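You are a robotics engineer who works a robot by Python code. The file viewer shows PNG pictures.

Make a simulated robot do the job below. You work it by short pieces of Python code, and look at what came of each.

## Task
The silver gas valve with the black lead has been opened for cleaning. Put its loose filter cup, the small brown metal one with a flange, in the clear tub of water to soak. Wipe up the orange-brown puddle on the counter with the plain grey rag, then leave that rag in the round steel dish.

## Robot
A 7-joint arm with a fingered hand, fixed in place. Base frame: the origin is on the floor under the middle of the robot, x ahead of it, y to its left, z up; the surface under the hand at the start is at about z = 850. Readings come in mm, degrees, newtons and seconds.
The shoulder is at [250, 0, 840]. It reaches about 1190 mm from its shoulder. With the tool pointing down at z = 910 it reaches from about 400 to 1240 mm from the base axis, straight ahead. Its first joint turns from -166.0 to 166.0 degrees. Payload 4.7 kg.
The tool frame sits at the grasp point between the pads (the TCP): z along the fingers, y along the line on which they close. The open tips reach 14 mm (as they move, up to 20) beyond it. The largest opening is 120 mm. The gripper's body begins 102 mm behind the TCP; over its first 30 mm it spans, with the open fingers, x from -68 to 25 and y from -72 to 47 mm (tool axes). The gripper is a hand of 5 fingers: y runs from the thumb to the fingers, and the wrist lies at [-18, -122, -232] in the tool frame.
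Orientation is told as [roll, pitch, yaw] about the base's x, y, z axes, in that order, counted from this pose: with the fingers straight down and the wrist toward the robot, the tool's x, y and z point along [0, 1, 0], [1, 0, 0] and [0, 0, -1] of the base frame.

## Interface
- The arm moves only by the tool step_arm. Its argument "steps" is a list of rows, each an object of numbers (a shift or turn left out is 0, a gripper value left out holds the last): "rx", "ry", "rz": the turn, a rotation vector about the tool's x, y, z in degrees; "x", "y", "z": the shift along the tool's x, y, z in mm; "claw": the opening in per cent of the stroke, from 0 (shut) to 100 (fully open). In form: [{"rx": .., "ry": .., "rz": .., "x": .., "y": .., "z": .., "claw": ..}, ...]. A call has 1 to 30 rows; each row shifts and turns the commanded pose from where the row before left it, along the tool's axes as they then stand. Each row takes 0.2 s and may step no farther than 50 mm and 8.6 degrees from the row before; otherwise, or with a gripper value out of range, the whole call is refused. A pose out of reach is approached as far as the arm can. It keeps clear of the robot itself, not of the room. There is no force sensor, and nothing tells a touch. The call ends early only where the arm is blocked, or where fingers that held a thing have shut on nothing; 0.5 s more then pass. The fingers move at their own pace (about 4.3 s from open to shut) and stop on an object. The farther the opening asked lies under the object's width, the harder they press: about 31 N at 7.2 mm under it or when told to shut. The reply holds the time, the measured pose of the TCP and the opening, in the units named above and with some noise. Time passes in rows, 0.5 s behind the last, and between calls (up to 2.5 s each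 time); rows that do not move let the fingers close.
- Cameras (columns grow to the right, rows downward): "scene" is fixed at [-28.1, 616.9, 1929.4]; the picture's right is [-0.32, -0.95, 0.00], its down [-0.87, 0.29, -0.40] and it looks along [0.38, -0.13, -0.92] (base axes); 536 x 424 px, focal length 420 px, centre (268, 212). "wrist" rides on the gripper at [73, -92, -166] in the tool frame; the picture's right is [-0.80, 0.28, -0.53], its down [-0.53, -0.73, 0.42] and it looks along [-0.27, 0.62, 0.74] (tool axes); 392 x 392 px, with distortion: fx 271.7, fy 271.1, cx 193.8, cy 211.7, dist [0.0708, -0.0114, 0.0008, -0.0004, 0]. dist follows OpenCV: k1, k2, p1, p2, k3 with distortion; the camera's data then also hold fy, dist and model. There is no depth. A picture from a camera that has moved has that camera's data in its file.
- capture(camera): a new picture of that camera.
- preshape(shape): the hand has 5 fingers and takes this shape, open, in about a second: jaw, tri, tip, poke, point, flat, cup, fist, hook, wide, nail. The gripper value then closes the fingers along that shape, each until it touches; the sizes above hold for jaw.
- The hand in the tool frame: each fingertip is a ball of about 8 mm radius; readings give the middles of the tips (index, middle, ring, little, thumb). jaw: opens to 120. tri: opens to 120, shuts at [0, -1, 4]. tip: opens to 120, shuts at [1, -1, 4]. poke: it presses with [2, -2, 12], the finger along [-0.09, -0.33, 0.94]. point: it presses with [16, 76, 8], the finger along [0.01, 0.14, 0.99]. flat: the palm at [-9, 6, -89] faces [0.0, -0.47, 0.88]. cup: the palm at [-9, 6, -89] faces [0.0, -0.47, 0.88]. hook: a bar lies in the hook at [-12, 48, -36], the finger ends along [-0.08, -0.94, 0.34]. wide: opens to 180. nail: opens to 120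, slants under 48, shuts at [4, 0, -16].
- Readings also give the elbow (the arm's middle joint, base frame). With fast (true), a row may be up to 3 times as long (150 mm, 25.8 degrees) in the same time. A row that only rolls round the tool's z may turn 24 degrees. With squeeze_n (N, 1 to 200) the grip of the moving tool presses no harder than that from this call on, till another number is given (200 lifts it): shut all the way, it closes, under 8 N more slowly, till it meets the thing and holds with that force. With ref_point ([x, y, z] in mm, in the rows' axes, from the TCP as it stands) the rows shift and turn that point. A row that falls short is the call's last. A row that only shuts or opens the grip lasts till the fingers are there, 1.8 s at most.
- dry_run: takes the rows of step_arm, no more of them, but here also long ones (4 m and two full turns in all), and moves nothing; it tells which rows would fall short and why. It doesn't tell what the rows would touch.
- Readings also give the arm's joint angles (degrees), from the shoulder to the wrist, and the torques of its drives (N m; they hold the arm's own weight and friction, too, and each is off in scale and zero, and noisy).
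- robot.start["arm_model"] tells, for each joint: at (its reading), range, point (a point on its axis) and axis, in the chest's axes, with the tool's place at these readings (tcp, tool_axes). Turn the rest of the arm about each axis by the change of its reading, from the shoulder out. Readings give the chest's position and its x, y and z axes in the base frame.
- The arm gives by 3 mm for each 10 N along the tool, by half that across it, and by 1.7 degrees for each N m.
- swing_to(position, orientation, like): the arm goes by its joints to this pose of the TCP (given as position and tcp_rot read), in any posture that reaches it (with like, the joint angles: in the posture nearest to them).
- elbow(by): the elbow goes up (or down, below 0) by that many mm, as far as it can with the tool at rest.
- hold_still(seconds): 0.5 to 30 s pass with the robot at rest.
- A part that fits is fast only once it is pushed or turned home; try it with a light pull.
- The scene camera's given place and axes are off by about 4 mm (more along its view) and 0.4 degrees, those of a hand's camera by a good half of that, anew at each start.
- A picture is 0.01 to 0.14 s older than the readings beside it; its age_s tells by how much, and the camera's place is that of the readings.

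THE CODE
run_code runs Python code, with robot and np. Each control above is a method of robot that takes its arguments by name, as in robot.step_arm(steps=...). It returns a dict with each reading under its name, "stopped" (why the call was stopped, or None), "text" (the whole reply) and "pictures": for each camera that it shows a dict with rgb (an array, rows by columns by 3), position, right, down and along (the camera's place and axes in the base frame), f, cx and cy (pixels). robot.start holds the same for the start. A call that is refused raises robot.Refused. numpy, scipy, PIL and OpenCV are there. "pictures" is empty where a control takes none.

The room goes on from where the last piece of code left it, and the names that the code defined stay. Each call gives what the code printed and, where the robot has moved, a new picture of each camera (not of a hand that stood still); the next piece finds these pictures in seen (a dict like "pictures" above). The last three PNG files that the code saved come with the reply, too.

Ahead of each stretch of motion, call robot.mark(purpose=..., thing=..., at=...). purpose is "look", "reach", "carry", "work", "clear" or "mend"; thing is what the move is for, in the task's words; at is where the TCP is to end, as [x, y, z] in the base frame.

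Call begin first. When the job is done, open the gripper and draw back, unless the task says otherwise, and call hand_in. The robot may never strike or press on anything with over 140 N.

Request:
begin()

```text
The code runs in /workdir/runs/start0.
time: 0.0
position: [397.8, 457.8, 1160.1]
tcp_rot: [0.0, 0.0, 0.0]
grip_width: 119.8
shape: jaw
fingertips: [[6.6, 67.4, 4.6], [-13.1, 68.2, 5.2], [-33.3, 69.1, 0.3], [-50.8, 67.3, -21.8], [-0.1, -69.5, 2.6]]
joint angles: [-86.8, -5.2, 2.7, 89.5, -36.9, 90.4, 85.6]
joint torques: [0.98, -15.31, -18.29, -13.97, -1.8, -0.13, 0.13]
elbow: [250.2, 10.0, 1328.6]
chest position: [249.9, -0.2, 840.1]
chest axes: [[1.0, 0.0004, -0.0001], [-0.0004, 1.0, -0.0001], [0.0001, 0.0001, 1.0]]
at 0 s; pictures: scene, wrist
```

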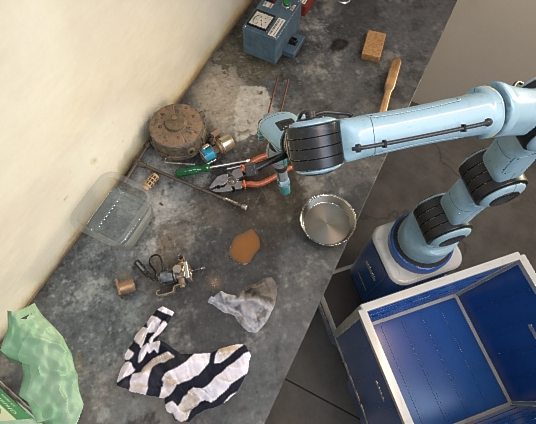

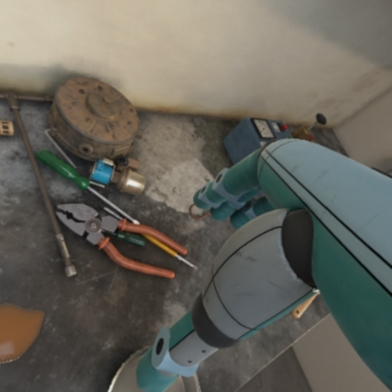

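```python
from PIL import Image
import cv2
print(robot.start.keys())
for k,v in robot.start.items():
    if k not in('pictures',): print(k,v)
P=robot.start['pictures']
for c in P:
    print(c,{k:v for k,v in P[c].items() if k!='rgb'})
def crop(p,x0,y0,x1,y1,s,name):
    im=Image.fromarray(np.asarray(p['rgb']).astype(np.uint8)).crop((x0,y0,x1,y1)).resize((int((x1-x0)*s),int((y1-y0)*s)),Image.BICUBIC)
    im.save(name)
crop(P['scene'],60,150,380,350,4,'a.png')
crop(P['scene'],100,240,220,310,10,'b.png')
crop(P['wrist'],0,0,392,392,3,'c.png')
```

```text
dict_keys(['stopped', 'text', 'time', 'position', 'tcp_rot', 'grip_width', 'shape', 'fingertips', 'joint angles', 'joint torques', 'elbow', 'chest position', 'chest axes', 'pictures', 'arm_model'])
stopped None
text time: 0.0
position: [397.8, 457.8, 1160.1]
tcp_rot: [0.0, 0.0, 0.0]
grip_width: 119.8
shape: jaw
fingertips: [[6.6, 67.4, 4.6], [-13.1, 68.2, 5.2], [-33.3, 69.1, 0.3], [-50.8, 67.3, -21.8], [-0.1, -69.5, 2.6]]
joint angles: [-86.8, -5.2, 2.7, 89.5, -36.9, 90.4, 85.6]
joint torques: [0.98, -15.31, -18.29, -13.97, -1.8, -0.13, 0.13]
elbow: [250.2, 10.0, 1328.6]
chest position: [249.9, -0.2, 840.1]
chest axes: [[1.0, 0.0004, -0.0001], [-0.0004, 1.0, -0.0001], [0.0001, 0.0001, 1.0]]
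time 0.0
position [397.8, 457.8, 1160.1]
tcp_rot [0.0, 0.0, 0.0]
grip_width 119.8
shape jaw
fingertips [[6.6, 67.4, 4.6], [-13.1, 68.2, 5.2], [-33.3, 69.1, 0.3], [-50.8, 67.3, -21.8], [-0.1, -69.5, 2.6]]
joint angles [-86.8, -5.2, 2.7, 89.5, -36.9, 90.4, 85.6]
joint torques [0.98, -15.31, -18.29, -13.97, -1.8, -0.13, 0.13]
elbow [250.2, 10.0, 1328.6]
chest position [249.9, -0.2, 840.1]
chest axes [[1.0, 0.0004, -0.0001], [-0.0004, 1.0, -0.0001], [0.0001, 0.0001, 1.0]]
arm_model {'at': [-86.78, -5.19, 2.71, 89.52, -36.93, 90.41, 85.63], 'range': [[-164.0, 164.0], [-84.0, 118.0], [-26.0, 95.0], [2.0, 147.0], [-164.0, 164.0], [-115.0, 115.0], [-172.0, 172.0]], 'point': [[-0.1, -0.1, -159.9], [-0.1, -0.1, 0.1], [-1.3, -22.1, 242.9], [0.5, 9.8, 488.3], [8.1, 145.6, 537.9], [24.6, 438.7, 553.1], [66.7, 438.7, 497.2]], 'axis': [[0.0001, 0.0001, -1.0], [-0.9984, 0.0562, -0.0001], [-0.9984, 0.0562, -0.0001], [-0.9984, 0.0562, -0.0001], [0.0562, 0.9971, 0.0515], [-0.7963, 0.0759, -0.6001], [0.6018, 0.0003, -0.7986]], 'slides': [False, False, False, False, False, False, False], 'tcp': [147.1, 456.6, 320.8], 'tool_axes': [[-0.0004, 1.0, 0.0], [1.0, 0.0004, 0.0], [0.0, 0.0, -1.0]]}
scene {'position': array([ -28.1,  616.9, 1929.4]), 'right': array([-0.3155, -0.9489,  0.    ]), 'down': array([-0.8683,  0.2887, -0.4034]), 'along': array([ 0.3828, -0.1273, -0.915 ]), 'f': 420.5, 'cx': 268.0, 'cy': 212.0, 'age_s': 0.047}
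wrist {'position': array([ 304.9,  529.1, 1328.1]), 'right': array([ 0.2792, -0.8036,  0.5257]), 'down': array([-0.7323, -0.5323, -0.4246]), 'along': array([ 0.621 , -0.2664, -0.7371]), 'f': 271.7, 'cx': 193.8, 'cy': 211.7, 'fy': 271.1, 'dist': array([ 0.0708, -0.0114,  0.0008, -0.0004,  0.    ]), 'model': 'radial', 'age_s': 0.019}
at 0 s; pictures: a.png, b.png, c.png
```

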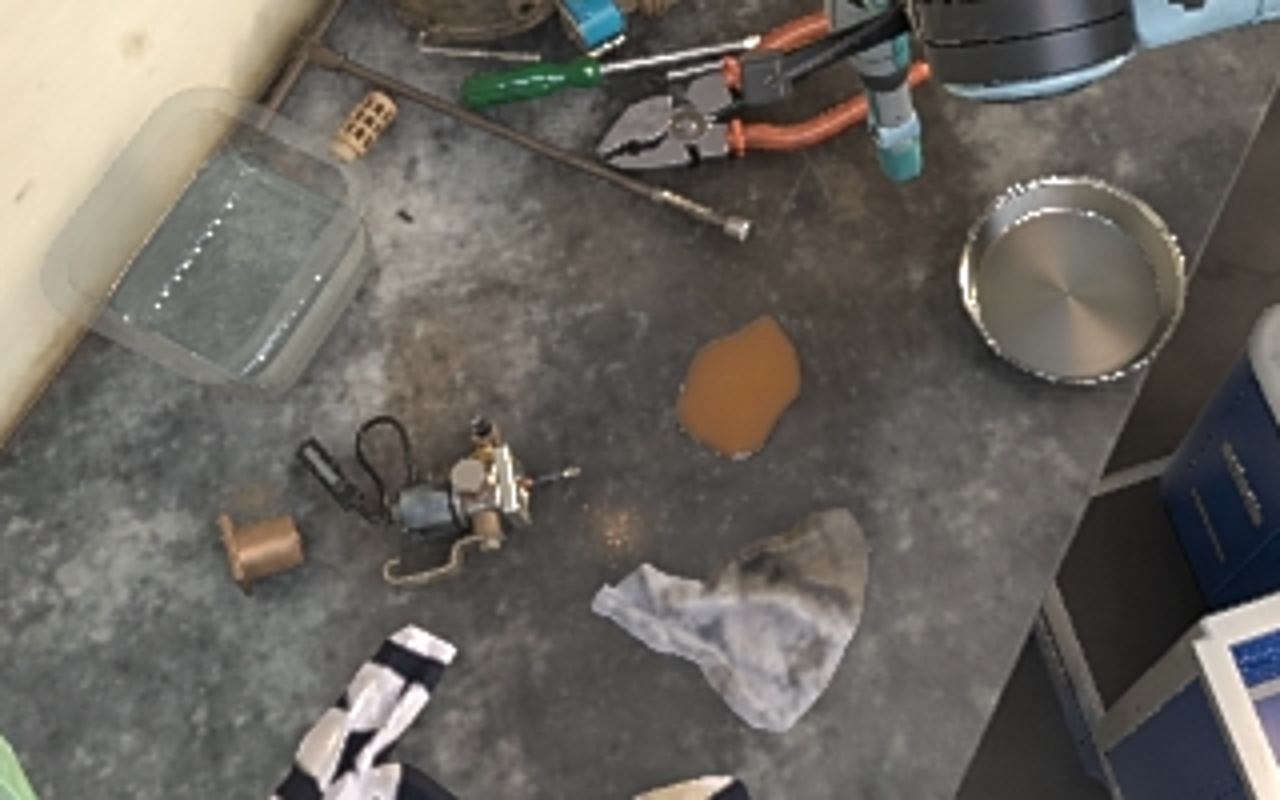

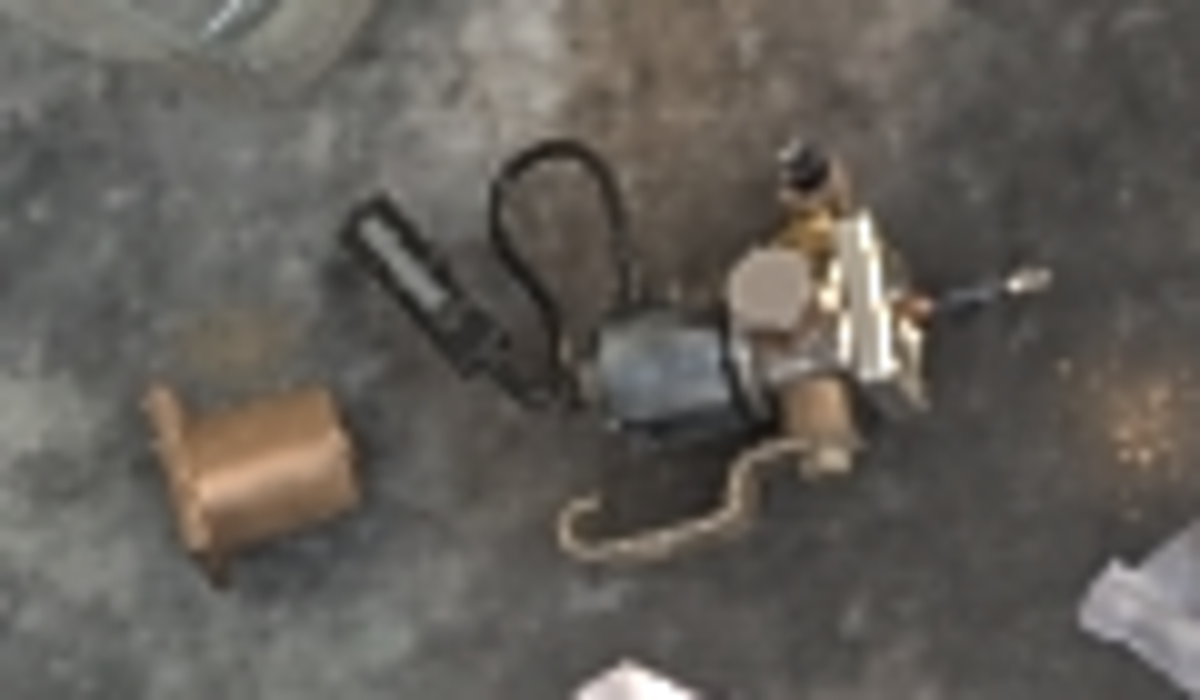

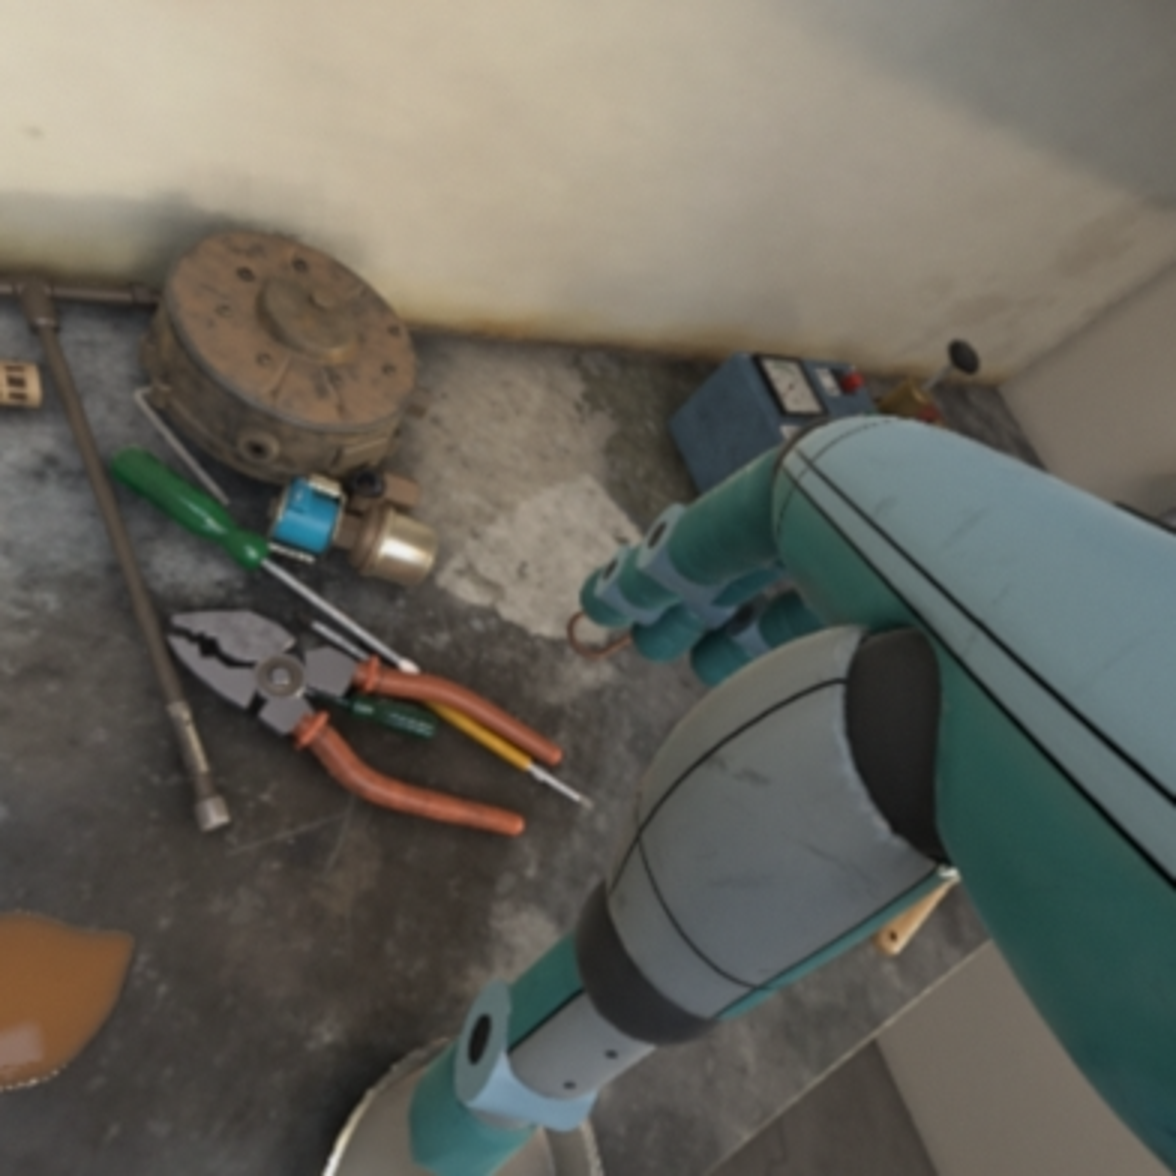

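```python
from scipy.spatial.transform import Rotation as Rot
def ray(p,u,v):
    if 'dist' in p:
        K=np.array([[p['f'],0,p['cx']],[0,p['fy'],p['cy']],[0,0,1]])
        x,y=cv2.undistortPoints(np.array([[[u,v]]],float),K,np.array(p['dist']))[0,0]
    else:
        x=(u-p['cx'])/p['f'];y=(v-p['cy'])/p['f']
    d=x*np.array(p['right'])+y*np.array(p['down'])+np.array(p['along'])
    return np.array(p['position'],float),d/np.linalg.norm(d)
def onz(p,u,v,z=850):
    o,d=ray(p,u,v);return o+d*(z-o[2])/d[2]
def proj(p,X):
    X=np.atleast_2d(np.array(X,float))-p['position']
    c=np.stack([X@p['right'],X@p['down'],X@p['along']],1)
    if 'dist' in p:
        K=np.array([[p['f'],0,p['cx']],[0,p['fy'],p['cy']],[0,0,1]])
        return cv2.projectPoints(c,np.zeros(3),np.zeros(3),K,np.array(p['dist']))[0][:,0]
    return np.stack([c[:,0]/c[:,2]*p['f']+p['cx'],c[:,1]/c[:,2]*p['f']+p['cy']],1)
def tri(*obs):
    A=np.zeros((3,3));b=np.zeros(3);R=[]
    for p,u,v in obs:
        o,d=ray(p,u,v);M=np.eye(3)-np.outer(d,d);A+=M;b+=M@o;R.append((o,M))
    X=np.linalg.solve(A,b);return X.round(1),[round(np.linalg.norm(M@(X-o)),1) for o,M in R]
S0=dict(P['scene']);W0=dict(P['wrist'])
def avg(cam,n=6):
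    ps=[robot.capture(camera=cam)['pictures'][cam] for i in range(n)]
    q=dict(ps[0]);q['rgb']=np.mean([np.asarray(p['rgb'],float) for p in ps],0)
    for k in('position','right','down','along'): q[k]=np.mean([p[k] for p in ps],0)
    return q
S0=avg('scene',4)
A=lambda x,y:(60+x/4-.5,150+y/4-.5)
C=lambda x,y:(x/3-.5,y/3-.5)
for n,a,c in [('socket',(738,229),(212,815)),('plierpivot',(688,122),(280,677)),('T',(312,48),(35,295)),('puddletip',(767,316),(133,937)),('green end',(465,92),(118,462)),('hex',(424,42),(138,395))]:
    print(n,tri((S0,*A(*a)),(W0,*C(*c))))
B=lambda x,y:(100+x/10-.5,240+y/10-.5)
for n,b,z in [('fl1',(155,385),868),('fl2',(222,585),868),('b1',(328,388),868),('b2',(358,500),868),('a1',(190,420),868),('a2',(222,550),868),('plug',(360,215),855),('plug2',(540,405),855),('hook',(560,530),860)]:
    print(n,onz(S0,*B(*b),z).round(1))
for n,a,z in [('pud',(740,388),850),('pud1',(767,316),850),('pud2',(740,459),850),('pud3',(679,410),850),('pud4',(801,375),850),('rag tip',(595,605),850),('rag top',(845,510),850),('rag bot',(775,730),850),('rag c',(770,620),860),('dish bottom',(1070,295),852),('tub',(215,260),880)]:
    print(n,onz(S0,*A(*a),z).round(1))
def ortho(p,x0,x1,y0,y1,z,s,name,grid=50):
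    # picture up = +x, left = +y
    H=int((x1-x0)*s);Wd=int((y1-y0)*s)
    yy,xx=np.meshgrid(y1-(np.arange(Wd)+.5)/s,x1-(np.arange(H)+.5)/s)
    X=np.stack([xx.ravel(),yy.ravel(),np.full(xx.size,z)],1)
    Xc=X-p['position'];c=np.stack([Xc@p['right'],Xc@p['down'],Xc@p['along']],1)
    x=c[:,0]/c[:,2];y=c[:,1]/c[:,2]
    if 'dist' in p:
        k1,k2,p1,p2,k3=p['dist'];r2=x*x+y*y;f=1+k1*r2+k2*r2*r2
        xd=x*f+2*p1*x*y+p2*(r2+2*x*x);yd=y*f+p1*(r2+2*y*y)+2*p2*x*y
        u=xd*p['f']+p['cx'];v=yd*p['fy']+p['cy'];u[(r2>2.5)|(c[:,2]<0)]=-100
    else: u=x*p['f']+p['cx'];v=y*p['f']+p['cy']
    im=cv2.remap(np.asarray(p['rgb']).astype(np.float32),u.reshape(H,Wd).astype(np.float32),v.reshape(H,Wd).astype(np.float32),cv2.INTER_CUBIC).clip(0,255).astype(np.uint8)
    if grid:
        for gx in range(int(np.ceil(x0/grid))*grid,int(x1)+1,grid):
            for gy in range(int(np.ceil(y0/grid))*grid,int(y1)+1,grid):
                cv2.drawMarker(im,(int((y1-gy)*s),int((x1-gx)*s)),(0,255,255),cv2.MARKER_CROSS,7,1)
            cv2.putText(im,str(gx),(2,int((x1-gx)*s)),0,.45,(255,255,0),1)
        for gy in range(int(np.ceil(y0/grid))*grid,int(y1)+1,grid):
            cv2.putText(im,str(gy),(int((y1-gy)*s)-12,H-4),0,.45,(255,255,0),1)
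    if name: Image.fromarray(im).save(name)
    return im
ortho(S0,150,850,200,1000,850,1.5,'a.png')
crop(S0,195,215,295,345,8,'b.png')
crop(S0,60,160,170,260,9,'c.png')
```

```text
socket (array([459.3, 522.5, 848.3]), [np.float64(3.6), np.float64(3.6)])
plierpivot (array([566.6, 531.9, 818.7]), [np.float64(3.3), np.float64(3.3)])
T (array([708.1, 784.6, 835.5]), [np.float64(1.9), np.float64(1.9)])
puddletip (array([392.3, 522. , 843.5]), [np.float64(3.9), np.float64(3.9)])
green end (array([638.2, 684.9, 827.7]), [np.float64(3.4), np.float64(3.4)])
hex (array([688.5, 704.3, 831.5]), [np.float64(2.7), np.float64(2.7)])
fl1 [363.9 902.5 868. ]
fl2 [307.1 895.6 868. ]
b1 [349.  860.3 868. ]
b2 [317.7 858.7 868. ]
a1 [351.9 895.6 868. ]
a2 [315.9 893.9 868. ]
plug [397.4 846.2 855. ]
plug2 [331.7 811.7 855. ]
hook [296.3 812.9 860. ]
pud [346.7 559.3 850. ]
pud1 [390.9 526.2 850. ]
pud2 [299.1 574.  850. ]
pud3 [344.7 602.9 850. ]
pud4 [342.5 517.3 850. ]
rag tip [235.6 690.8 850. ]
rag top [244.2 518.7 850. ]
rag bot [125.  604.7 850. ]
rag c [189.  587.4 860. ]
dish bottom [338.8 322.8 852. ]
tub [536.7 872.7 880. ]
at 0 s; pictures: a.png, b.png, c.png
```

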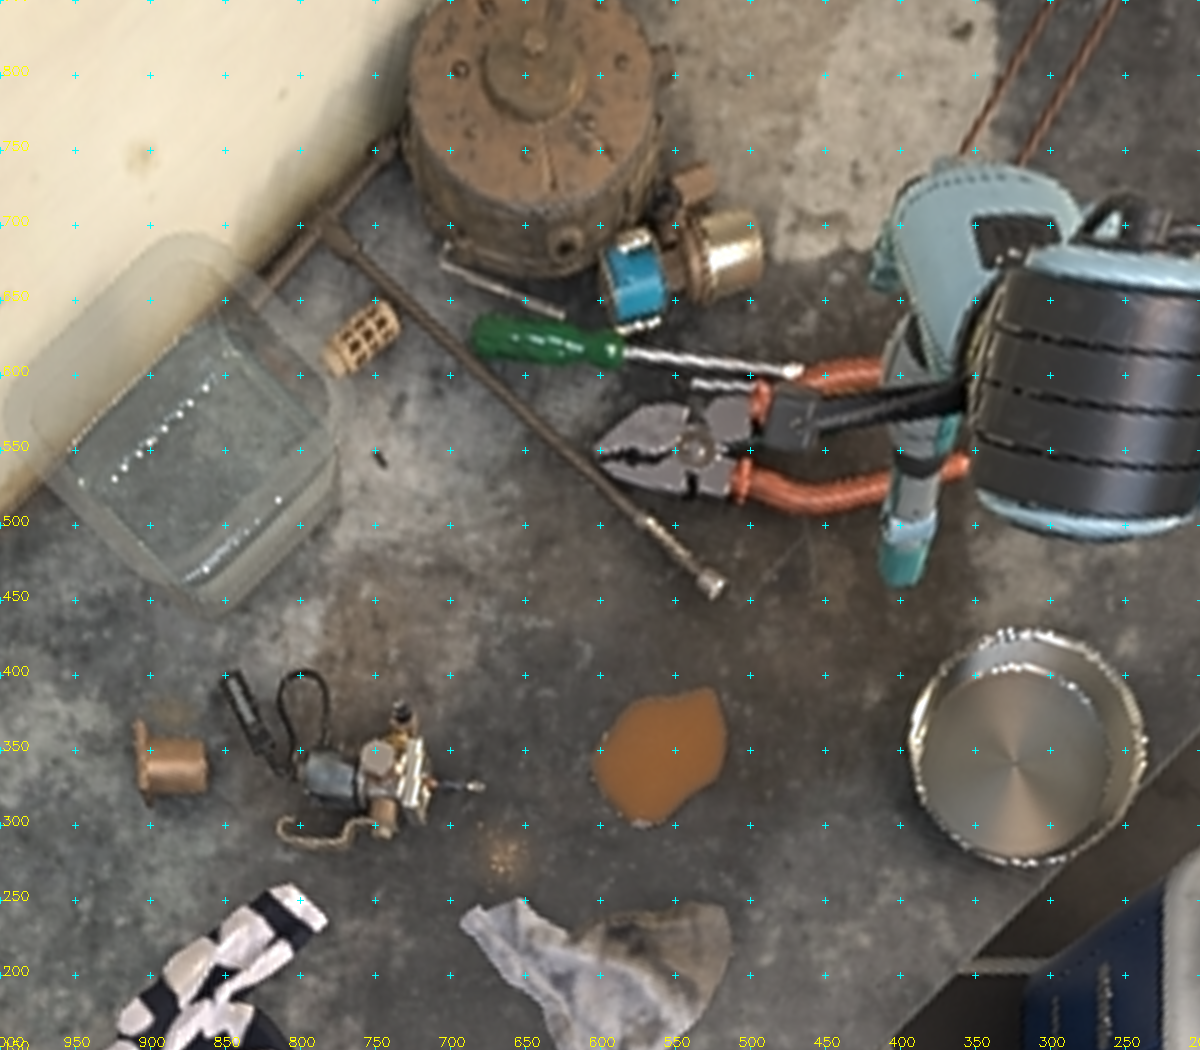

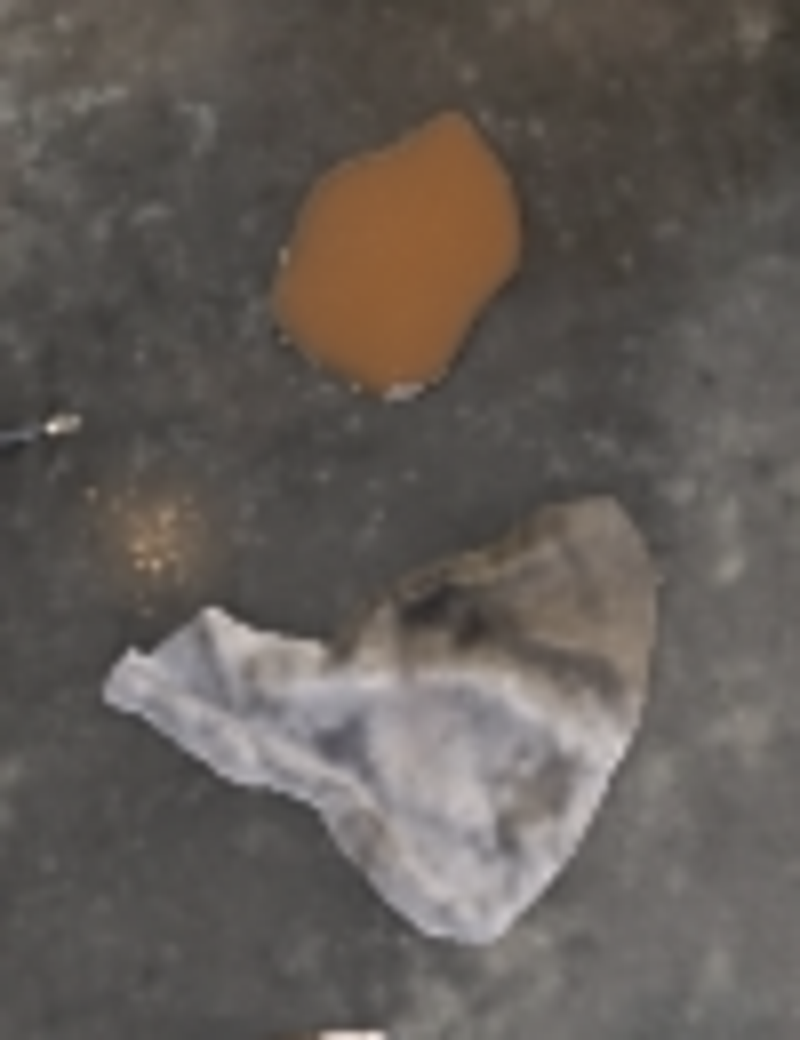

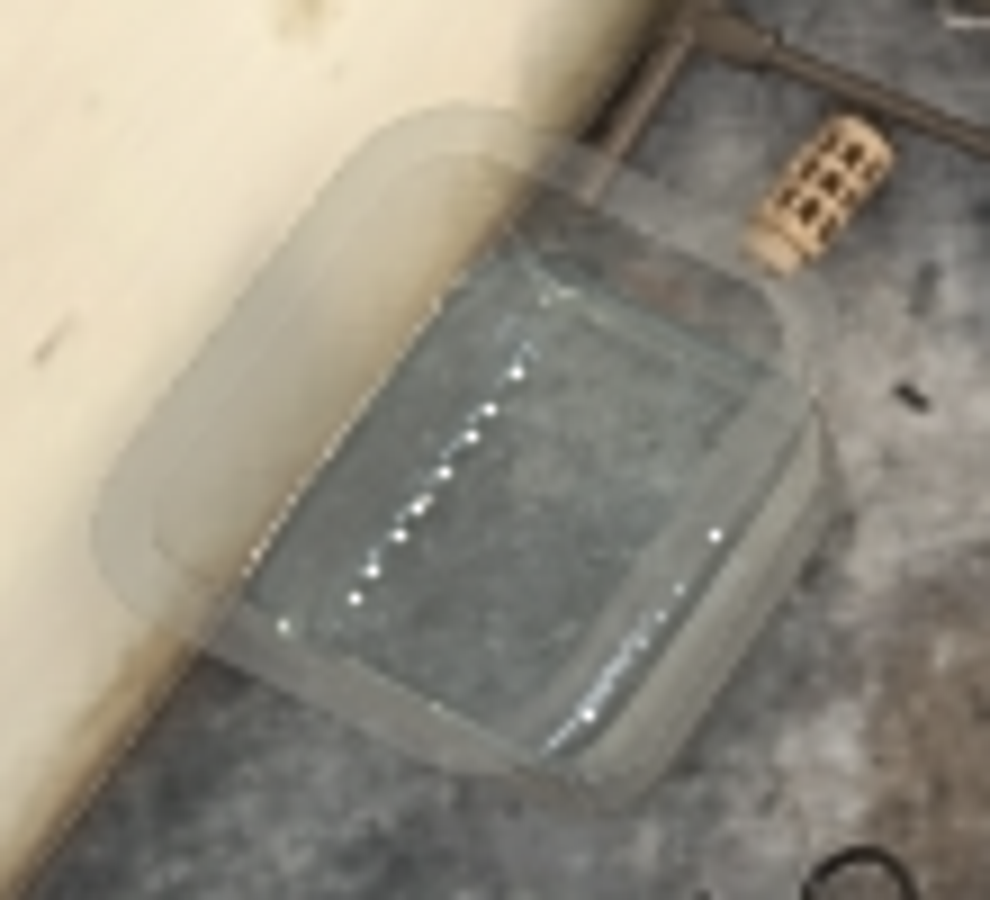

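```python
R0=np.array([[0,1,0],[1,0,0],[0,0,-1]],float).T
def RR(r=0,p=0,y=0): return Rot.from_euler('xyz',[r,p,y],degrees=True).as_matrix()@R0
def rpy(R): return Rot.from_matrix(R@R0.T).as_euler('xyz',degrees=True)
cmd={'p':np.array(robot.start['position'],float),'R':RR(*robot.start['tcp_rot']),'c':100.}
def plan(wps,step=40,rstep=7,st=None):
    st=st or cmd
    p=st['p'].copy();R=st['R'].copy();c=st['c'];rows=[]
    for w in wps:
        tp=np.array(w.get('p',p),float);tR=w.get('R',R);tc=w.get('c',None)
        rv=Rot.from_matrix(R.T@tR).as_rotvec()
        n=w.get('n') or max(1,int(np.ceil(np.linalg.norm(tp-p)/w.get('step',step))),int(np.ceil(np.degrees(np.linalg.norm(rv))/rstep)))
        dp=(tp-p)/n;c0=c
        for i in range(n):
            d=R.T@dp;r=np.degrees(rv)/n
            row=dict(x=float(d[0]),y=float(d[1]),z=float(d[2]),rx=float(r[0]),ry=float(r[1]),rz=float(r[2]))
            if tc is not None:
                c=tc;row['claw']=float(c)
            rows.append(row);p=p+dp;R=R@Rot.from_rotvec(rv/n).as_matrix()
    return rows,{'p':p,'R':R,'c':c}
log=[]
def show(r):
    print({k:r[k] for k in('stopped','time','position','tcp_rot','grip_width','fingertips','joint angles','joint torques','elbow') if k in r})
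def go(wps,step=40,rstep=7,quiet=False,**kw):
    global last
    rows,st=plan(wps,step,rstep)
    r=robot.step_arm(steps=rows,**kw);last=r
    cmd.update(st);log.append((dict(cmd),r))
    if r['stopped']: print('STOPPED',r['text'])
    elif not quiet: show(r)
    return r
def dry(wps,**kw):
    rows,st=plan(wps,**kw);print(len(rows),robot.dry_run(steps=rows)['text'])
dry([dict(p=[334,878,980],R=RR()),dict(p=[334,878,868]),dict(p=[334,878,1000]),dict(p=[530,870,1020],R=RR(0,0,43)),dict(p=[530,870,920])],step=50)
```

```text
26 would fall short: row 10, 16 (row 10: the arm is stretched; short by 15.0 mm and 0.0 degrees; another posture of the arm reaches the last pose)
fingertips at the last pose, as now bent (base frame): [[574.0, 920.0, 917.0], [588.0, 906.0, 916.0], [602.0, 892.0, 921.0], [613.0, 877.0, 943.0], [478.0, 822.0, 918.0]]
at 0 s; pictures: scene, wrist
```

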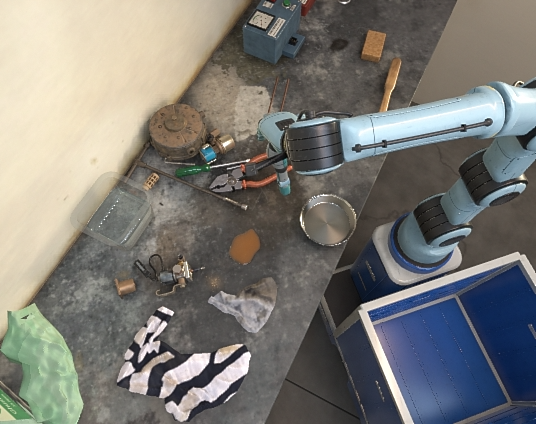

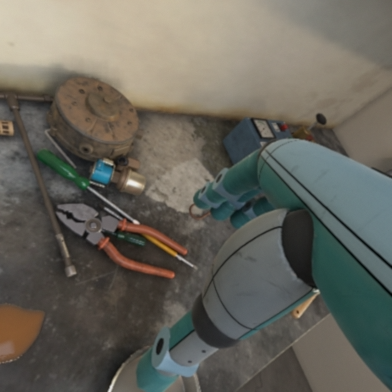

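```python
def wrist(p,R): return np.array(p)+R@np.array([-18,-122,-232])
for r in (0,8,12):
    print(r,RR(r,0,0)[:,2],wrist([334,878,868],RR(r,0,0)),np.linalg.norm(wrist([334,878,868],RR(r,0,0))-[250,0,840]))
Rg=RR(8,0,0)
dry([dict(p=[334,858,980],R=Rg),dict(p=[334,878,868]),dict(p=[345,860,980]),dict(p=[530,870,1020],R=RR(0,0,43)),dict(p=[530,870,920])],step=50)
```

```text
0 [ 0.  0. -1.] [ 212.  860. 1100.] 899.2463511185352
8 [ 0.          0.1391731  -0.99026807] [ 212.          827.88701534 1095.23707613] 867.1717679907575
12 [ 0.          0.20791169 -0.9781476 ] [ 212.          812.15783092 1091.18783294] 850.9639650036696
24 every row is in reach
fingertips at the last pose, as now bent (base frame): [[574.0, 921.0, 916.0], [588.0, 906.0, 915.0], [602.0, 892.0, 920.0], [613.0, 877.0, 942.0], [479.0, 822.0, 917.0]]
at 0 s; pictures: scene, wrist
```

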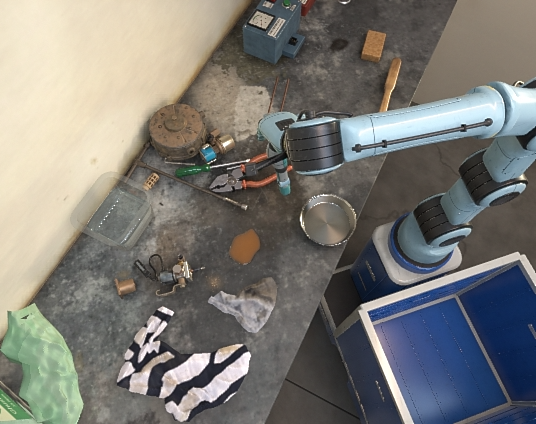

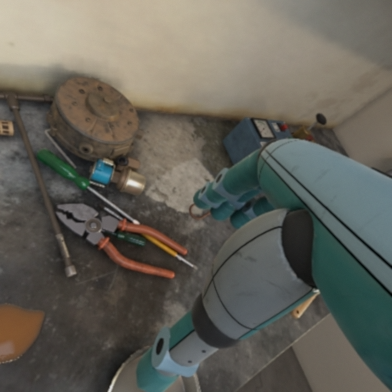

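```python
robot.mark(purpose="reach",thing="filter cup",at=[334,860,970])
r=robot.preshape(shape='tri');show(r)
go([dict(p=[366,660,1075],R=RR(4,0,0),c=80)],step=45)
W1=avg('wrist',3)
go([dict(p=[334,860,970],R=Rg,c=58)],step=45)
W2=avg('wrist',3);S2=avg('scene',3)
crop(W1,0,0,392,392,3,'a.png');crop(W2,0,0,392,392,3,'b.png')
```

```text
{'stopped': None, 'time': 0.9, 'position': [397.9, 457.6, 1160.1], 'tcp_rot': [0.0, 0.0, 0.0], 'grip_width': 118.8, 'fingertips': [[9.8, 68.5, 3.9], [-10.8, 68.7, 4.8], [-29.9, -9.0, -60.9], [-43.0, -11.3, -67.5], [0.1, -69.5, 2.6]], 'joint angles': [-86.8, -5.2, 2.7, 89.5, -36.9, 90.4, 85.6], 'joint torques': [1.51, -15.22, -17.98, -13.75, -1.77, -0.16, 0.14], 'elbow': [250.2, 10.0, 1328.6]}
{'stopped': None, 'time': 2.5, 'position': [363.4, 659.9, 1075.9], 'tcp_rot': [3.5, -0.1, 0.0], 'grip_width': 96.0, 'fingertips': [[9.9, 55.7, 5.7], [-11.5, 55.5, 4.8], [-29.6, -8.6, -65.2], [-43.8, -10.1, -74.1], [0.3, -57.2, 4.5]], 'joint angles': [-90.8, 15.9, 4.9, 72.5, -37.3, 85.1, 94.9], 'joint torques': [1.56, -28.81, -23.52, -13.7, -1.75, -0.01, 0.13], 'elbow': [246.5, 193.0, 1287.6]}
{'stopped': None, 'time': 4.4, 'position': [333.5, 858.2, 969.0], 'tcp_rot': [7.6, -0.1, -0.2], 'grip_width': 69.4, 'fingertips': [[9.6, 43.7, 4.6], [-10.3, 43.3, 4.3], [-29.6, -8.6, -65.2], [-42.7, -10.1, -73.1], [0.5, -44.3, 4.3]], 'joint angles': [-92.8, 45.1, 0.9, 43.5, -37.5, 86.0, 96.8], 'joint torques': [1.17, -43.38, -28.22, -13.94, -1.83, -0.09, 0.09], 'elbow': [233.5, 379.9, 1151.2]}
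at 4 s; pictures: scene, wrist, a.png, b.png
```

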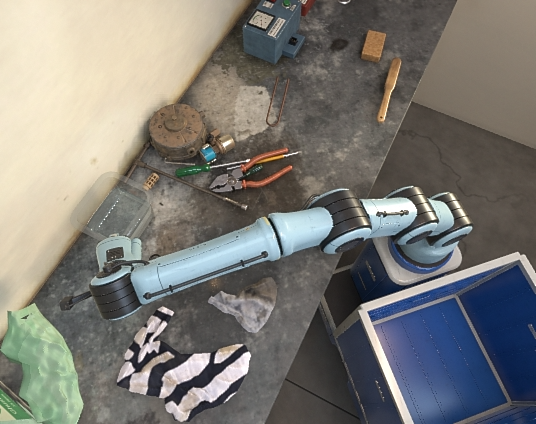

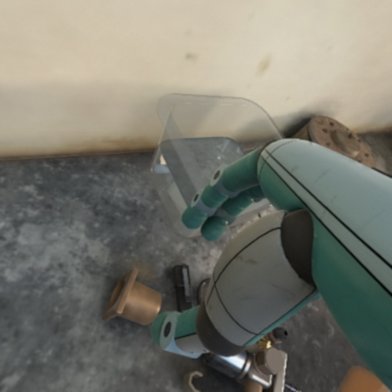

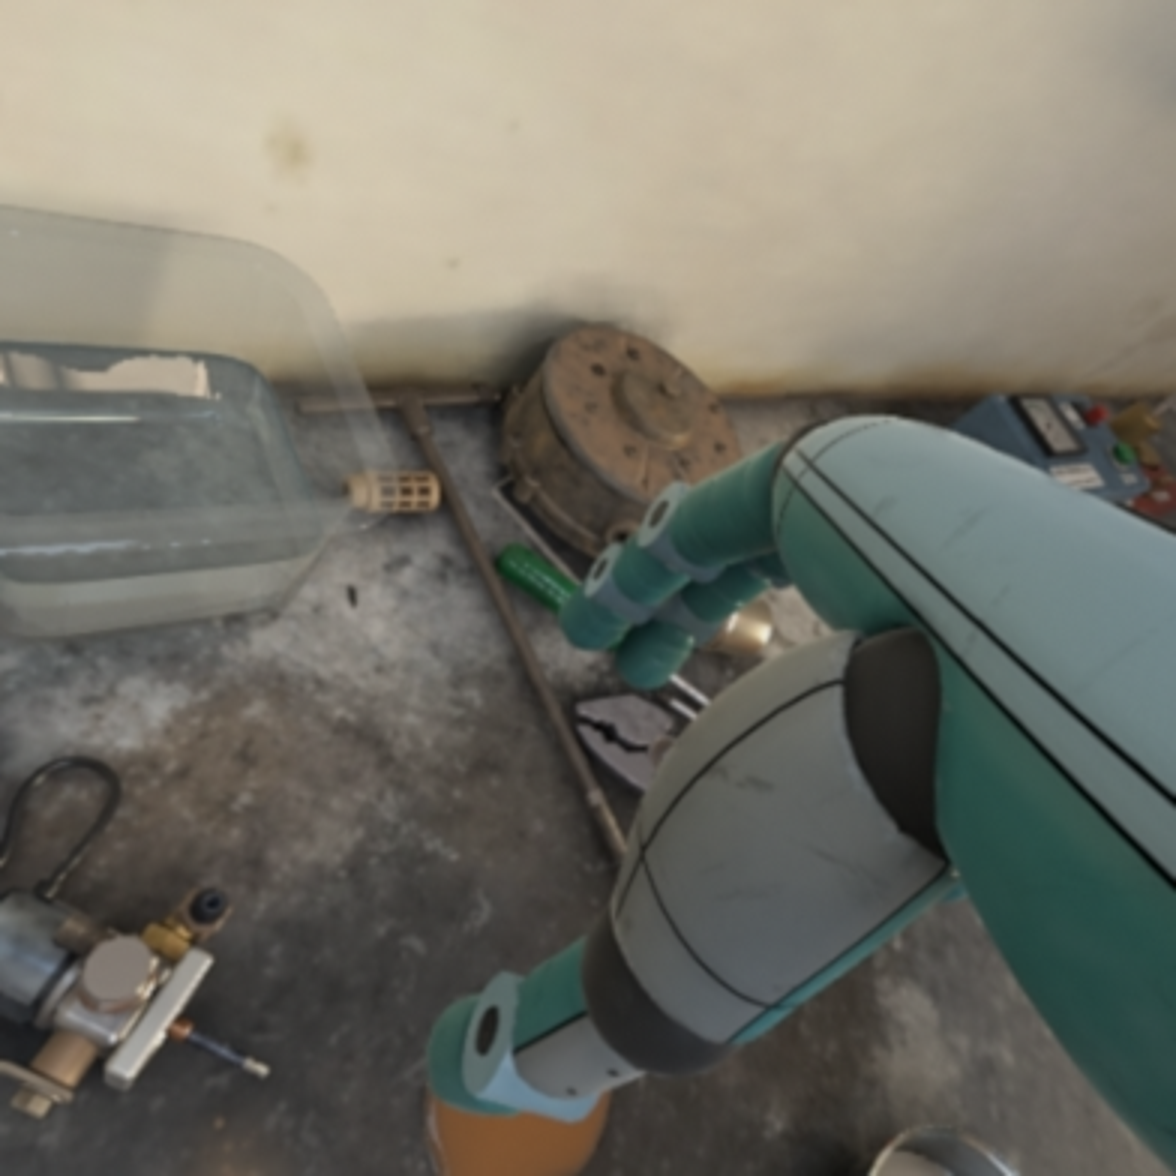

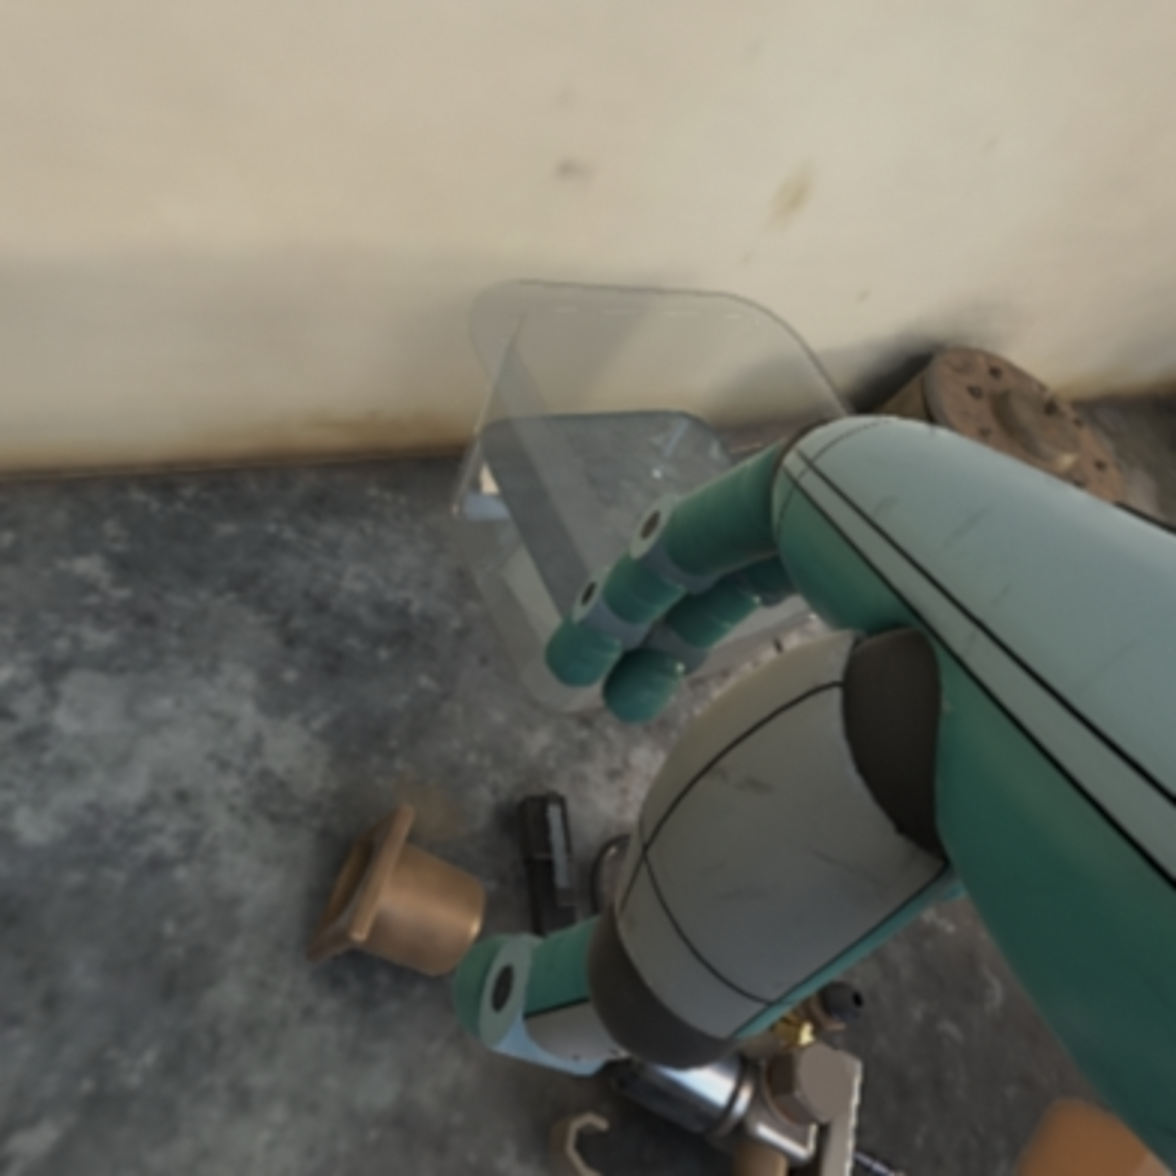

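```python
ims=[ortho(p,250,700,450,1050,850,1.0,None) for p in (S0,W0,W1,W2)]
Image.fromarray(np.vstack([np.hstack(ims[:2]),np.hstack(ims[2:])])).save('a.png')
crop(W2,90,255,210,340,10,'b.png')
```

```text
at 4 s; pictures: a.png, b.png
```

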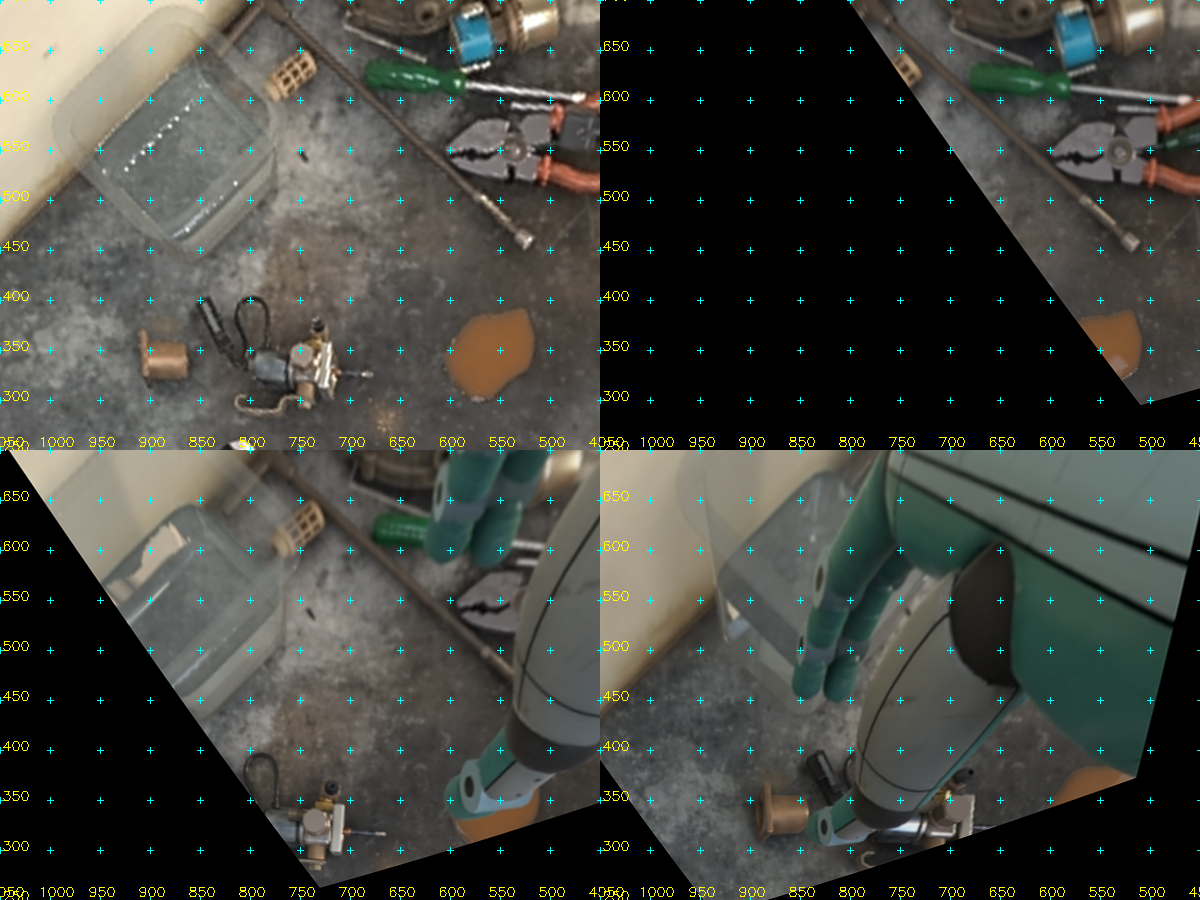

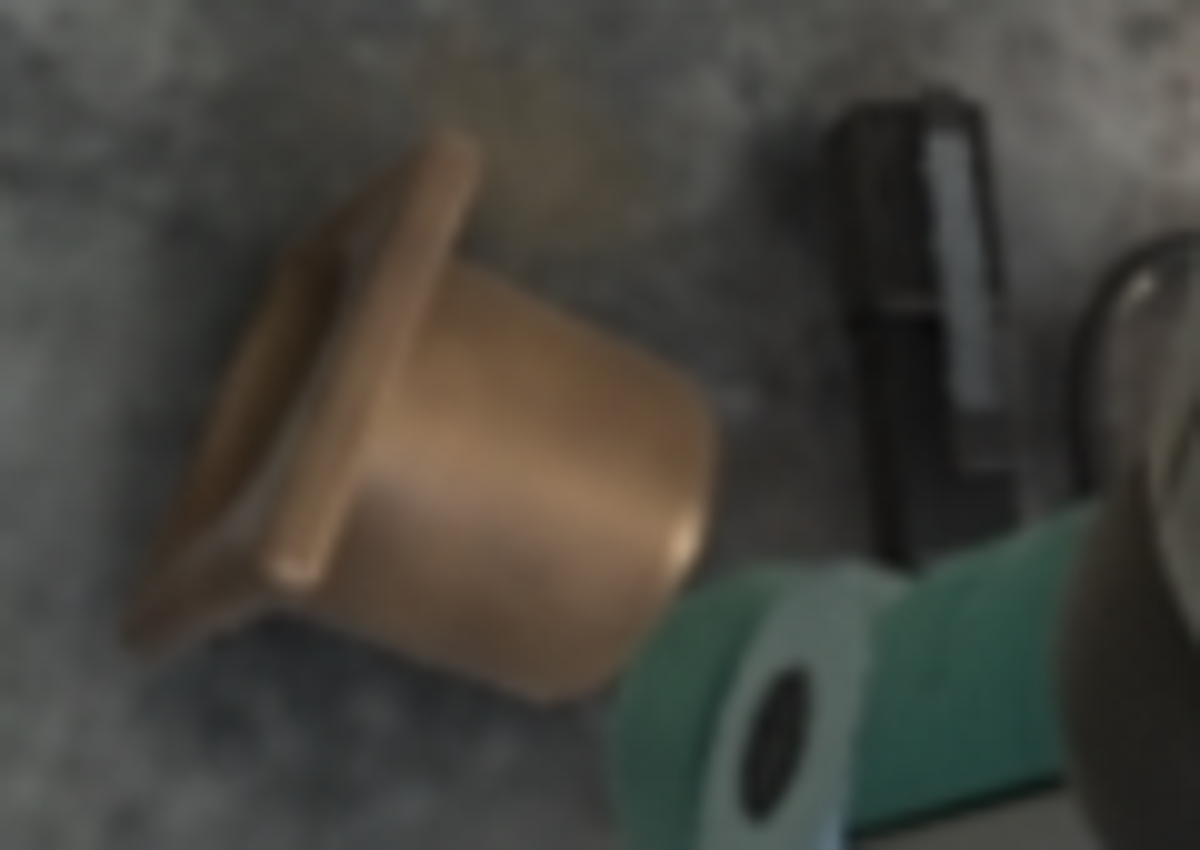

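```python
from scipy.optimize import least_squares
def hp(im):
    g=cv2.cvtColor(im,cv2.COLOR_RGB2GRAY).astype(np.float32)
    return cv2.GaussianBlur(g,(0,0),1.5)-cv2.GaussianBlur(g,(0,0),9)
def match(pa,pb,x,y,h=22,m=16,z=850):
    a=ortho(pa,x-h-15,x+h+15,y-h-15,y+h+15,z,1,None,0);b=ortho(pb,x-h-m-15,x+h+m+15,y-h-m-15,y+h+m+15,z,1,None,0)
    if (a[12:-12,12:-12].sum(2)==0).any() or (b[20:-20,20:-20].sum(2)==0).any(): return None
    c=cv2.matchTemplate(hp(b)[15:-15,15:-15],hp(a)[15:-15,15:-15],cv2.TM_CCOEFF_NORMED)
    i,j=np.unravel_index(c.argmax(),c.shape)
    if not(0<i<2*m and 0<j<2*m): return None
    f=lambda a,b,c:0.5*(a-c)/(a-2*b+c)
    di=i+f(*c[i-1:i+2,j])-m;dj=j+f(*c[i,j-1:j+2])-m
    return c.max(),-di,-dj
views={'S0':S0,'S2':S2,'W0':W0,'W1':W1,'W2':W2}
cand={'W1':[(545,740),(510,730),(560,700),(500,680),(460,750),(440,790),(430,700),(450,650),(400,660),(520,640),(470,700),(480,610)],
'W2':[(400,950),(350,960),(300,900),(300,940),(420,1000),(440,960),(380,1000),(410,900),(330,980),(430,920),(280,880)],
'W0':[(430,570),(480,610),(420,480),(470,470),(440,430),(380,470),(720,440),(760,400),(800,470),(780,440),(660,450),(820,400),(560,690)]}
M=[]
for w,l in cand.items():
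    for x,y in l:
        s='S2' if x>600 or (w=='W0' and y<500) else 'S0'
        r=match(views[w],views[s],x,y)
        if r: 
            print(w,x,y,np.round(r,2))
            if r[0]>.7: M.append((w,proj(views[w],[x,y,850])[0],s,proj(views[s],[x+r[1],y+r[2],850])[0]))
def corr(p,v):
    Rc=np.array([p['right'],p['down'],p['along']]).T
    q=dict(p);q['position']=p['position']+Rc@v[:3];Rn=Rc@Rot.from_rotvec(np.radians(v[3:6])).as_matrix()
    q['right'],q['down'],q['along']=Rn.T;return q
def res(v):
    o=[]
    for w,uw,s,us in M:
        o+=list((onz(corr(views[w],v[6:12]),*uw,v[12])-onz(corr(views[s],v[:6]),*us,v[12]))[:2]/0.7)
    return np.r_[o,v[:6]/[3,3,5,.3,.3,.3],v[6:12]/[1.7,1.7,2.5,.17,.17,.17],(v[12]-850)/10]
f=least_squares(res,np.r_[np.zeros(12),850],loss='soft_l1');V=f.x
print(V.round(2),np.sqrt(np.diag(np.linalg.inv(f.jac.T@f.jac))).round(2),f.fun.round(1))
```

```text
W1 545 740 [0.99 7.49 6.95]
W1 510 730 [0.99 7.23 7.02]
W1 560 700 [0.97 7.64 6.56]
W1 500 680 [0.97 6.65 6.48]
W1 460 750 [0.99 6.47 7.78]
W1 440 790 [0.98 6.51 8.36]
W1 430 700 [0.98 5.65 7.06]
W1 450 650 [0.98 5.62 6.46]
W1 400 660 [0.99 5.11 6.94]
W1 520 640 [0.92 6.52 6.09]
W1 470 700 [0.99 6.36 6.99]
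W1 480 610 [0.95 5.73 5.91]
W2 400 950 [ 0.99  6.07 10.07]
W2 350 960 [ 0.97  5.37 10.63]
W2 300 900 [0.75 4.23 9.33]
W2 300 940 [ 0.88  4.55 10.45]
W2 420 1000 [ 0.98  6.61 10.93]
W2 440 960 [0.99 6.86 9.95]
W2 380 1000 [ 0.9   6.27 11.25]
W2 410 900 [0.98 5.95 8.9 ]
W2 430 920 [0.97 6.39 9.18]
W0 470 470 [0.97 1.54 6.87]
W0 440 430 [0.38 2.98 6.15]
W0 720 440 [0.98 3.14 5.38]
W0 760 400 [0.77 3.72 5.22]
W0 800 470 [0.96 4.19 5.19]
W0 780 440 [0.97 4.03 5.3 ]
W0 660 450 [0.99 3.14 5.91]
W0 820 400 [0.94 3.9  4.51]
[-7.3000e-01  1.0560e+01  5.1100e+00  4.6000e-01  4.1000e-01 -2.2000e-01
  7.4000e-01 -7.1000e-01 -4.2000e-01 -1.3000e-01  7.0000e-02  4.0000e-02
  8.4878e+02] [2.85 4.9  2.75 0.24 0.18 0.13 1.89 1.88 2.44 0.22 0.17 0.14 2.86] [-1.8  0.5 -1.8  0.4 -2.3  0.3 -1.7  0.4 -1.1 -0.1 -1.  -0.1 -0.8  0.2
 -1.   0.1 -0.8 -0.2 -1.7  0.2 -1.4  0.1 -1.3  0.2  0.8 -0.2  1.  -0.4
  1.1  0.2  1.  -0.4  0.8 -0.2  0.4 -0.   0.6 -0.4  0.6  0.1  0.5  0.1
  3.2 -1.2  1.6 -0.   0.3 -0.1  0.6  0.2  0.4 -0.1  1.6 -0.6  0.   0.7
 -0.2  3.5  1.   1.5  1.4 -0.7  0.4 -0.4 -0.2 -0.8  0.4  0.3 -0.1]
at 4 s; pictures: none, as the robot has not moved
```

```python
np.set_printoptions(suppress=True,linewidth=150)
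wn=['W0','W1','W2']
def res(v):
    o=[]
    for w,uw,s,us in M:
        i=13+6*wn.index(w)
        o+=list((onz(corr(views[w],v[6:12]+v[i:i+6]),*uw,v[12])-onz(corr(views[s],v[:6]),*us,v[12]))[:2]/0.4)
    return np.r_[o,v[:6]/[3,3,5,.3,.3,.3],v[6:12]/[1.7,1.7,2.5,.17,.17,.17],(v[12]-850)/10,v[13:]/np.tile([.7,.7,.7,.12,.12,.12],len(wn))]
f=least_squares(res,np.r_[np.zeros(12),850,np.zeros(6*len(wn))],loss='soft_l1');V=f.x
print(V.round(2),np.sqrt(np.diag(np.linalg.inv(f.jac.T@f.jac)))[:13].round(2),f.fun.round(1))
Sc=corr(S0,V[:6]);W1c=corr(W1,V[6:12]+V[19:25]);W2c=corr(W2,V[6:12]+V[25:31])
D=lambda x,y:(90+x/10-.5,255+y/10-.5)
print('flange top far',tri((Sc,*B(157,388)),(W2c,*D(455,140))))
print('flange low near',tri((Sc,*B(220,585)),(W2c,*D(140,645))),onz(W2c,*D(140,645),851))
print('flange top near',tri((Sc,*B(192,540)),(W2c,*D(290,572))))
for z in (866,870):
  for n,d,b in [('far side fl',(460,255),(190,420)),('far side end',(712,395),(328,388)),('near fl',(285,612),(222,550)),('near end',(560,705),(358,500))]:
    print(z,n,onz(W2c,*D(*d),z).round(1),onz(Sc,*B(*b),z).round(1))
```

```text
[  1.6    0.44   3.73   0.01   0.29  -0.38  -0.21  -0.54  -0.68  -0.03   0.05  -0.   847.09  -0.11   0.23  -0.14  -0.06  -0.01  -0.03   0.28  -0.3
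   0.34   0.07   0.1    0.01  -0.19  -0.03  -0.23  -0.02  -0.04   0.01] [3.01 2.44 3.52 0.15 0.18 0.14 1.64 1.73 2.46 0.15 0.15 0.13 2.98] [ 0.5  0.5 -0.4  0.4 -0.1 -0.  -0.3  0.2  0.1 -0.2  0.1 -0.1  0.2  0.3 -0.  -0.  -0.2 -0.2  0.  -0.4 -0.2 -0.  -0.  -0.3  0.2 -0.1  0.1 -0.6 -0.1
  0.5 -0.3 -0.5  0.6 -0.1  0.   0.2 -0.2 -0.6 -0.1  0.5  0.   0.5  0.3  0.   0.8  0.2 -0.7 -0.5  0.4  0.2 -0.3 -0.3 -0.2 -0.2 -0.   0.5  0.5  0.1
  0.7  0.   1.  -1.3 -0.1 -0.3 -0.3 -0.1  0.3 -0.  -0.3 -0.2  0.3 -0.2 -0.5 -0.1 -0.2  0.4 -0.4  0.5  0.6  0.8  0.1 -0.3 -0.  -0.3 -0.2 -0.4  0.1]
flange top far (array([350.2, 887.4, 888.6]), [np.float64(0.1), np.float64(0.1)])
flange low near (array([306.9, 890.5, 852.8]), [np.float64(0.4), np.float64(0.4)]) [306.8988409 890.5412961 851.       ]
flange top near (array([307.1, 884.4, 894.3]), [np.float64(0.3), np.float64(0.3)])
866 far side fl [348.9 879.9 866. ] [347.6 886.8 866. ]
866 far side end [346.8 849.6 866. ] [345.  851.7 866. ]
866 near fl [310.9 880.6 866. ] [311.8 885.  866. ]
866 near end [313.2 852.6 866. ] [313.8 849.9 866. ]
870 far side fl [347.3 880.3 870. ] [346.2 885.8 870. ]
870 far side end [345.3 850.4 870. ] [343.6 850.8 870. ]
870 near fl [309.9 881.  870. ] [310.5 884.  870. ]
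870 near end [312.2 853.4 870. ] [312.5 849.1 870. ]
at 4 s; pictures: none, as the robot has not moved
```

```python
robot.mark(purpose="reach",thing="filter cup",at=[329,864,871])
go([dict(p=[329.5,861,900],c=48,n=2),dict(p=[329,864,871],n=2)])
W3=avg('wrist',3);W3c=corr(W3,V[6:12])
crop(W3,110,180,270,340,7,'a.png')
print(W3['position'])
```

```text
{'stopped': None, 'time': 5.7, 'position': [328.6, 860.5, 870.2], 'tcp_rot': [7.9, -0.1, -0.2], 'grip_width': 57.0, 'fingertips': [[10.7, 36.7, 5.1], [-10.4, 37.5, 4.4], [-28.2, -7.8, -66.0], [-42.7, -10.1, -73.1], [-0.1, -38.0, 4.3]], 'joint angles': [-93.1, 43.1, 7.1, 51.2, -38.6, 76.7, 104.5], 'joint torques': [0.86, -43.2, -29.08, -13.85, -1.73, 0.14, 0.17], 'elbow': [230.8, 382.5, 1141.0]}
[ 236.6  910.9 1046.3]
at 6 s; pictures: scene, wrist, a.png
```

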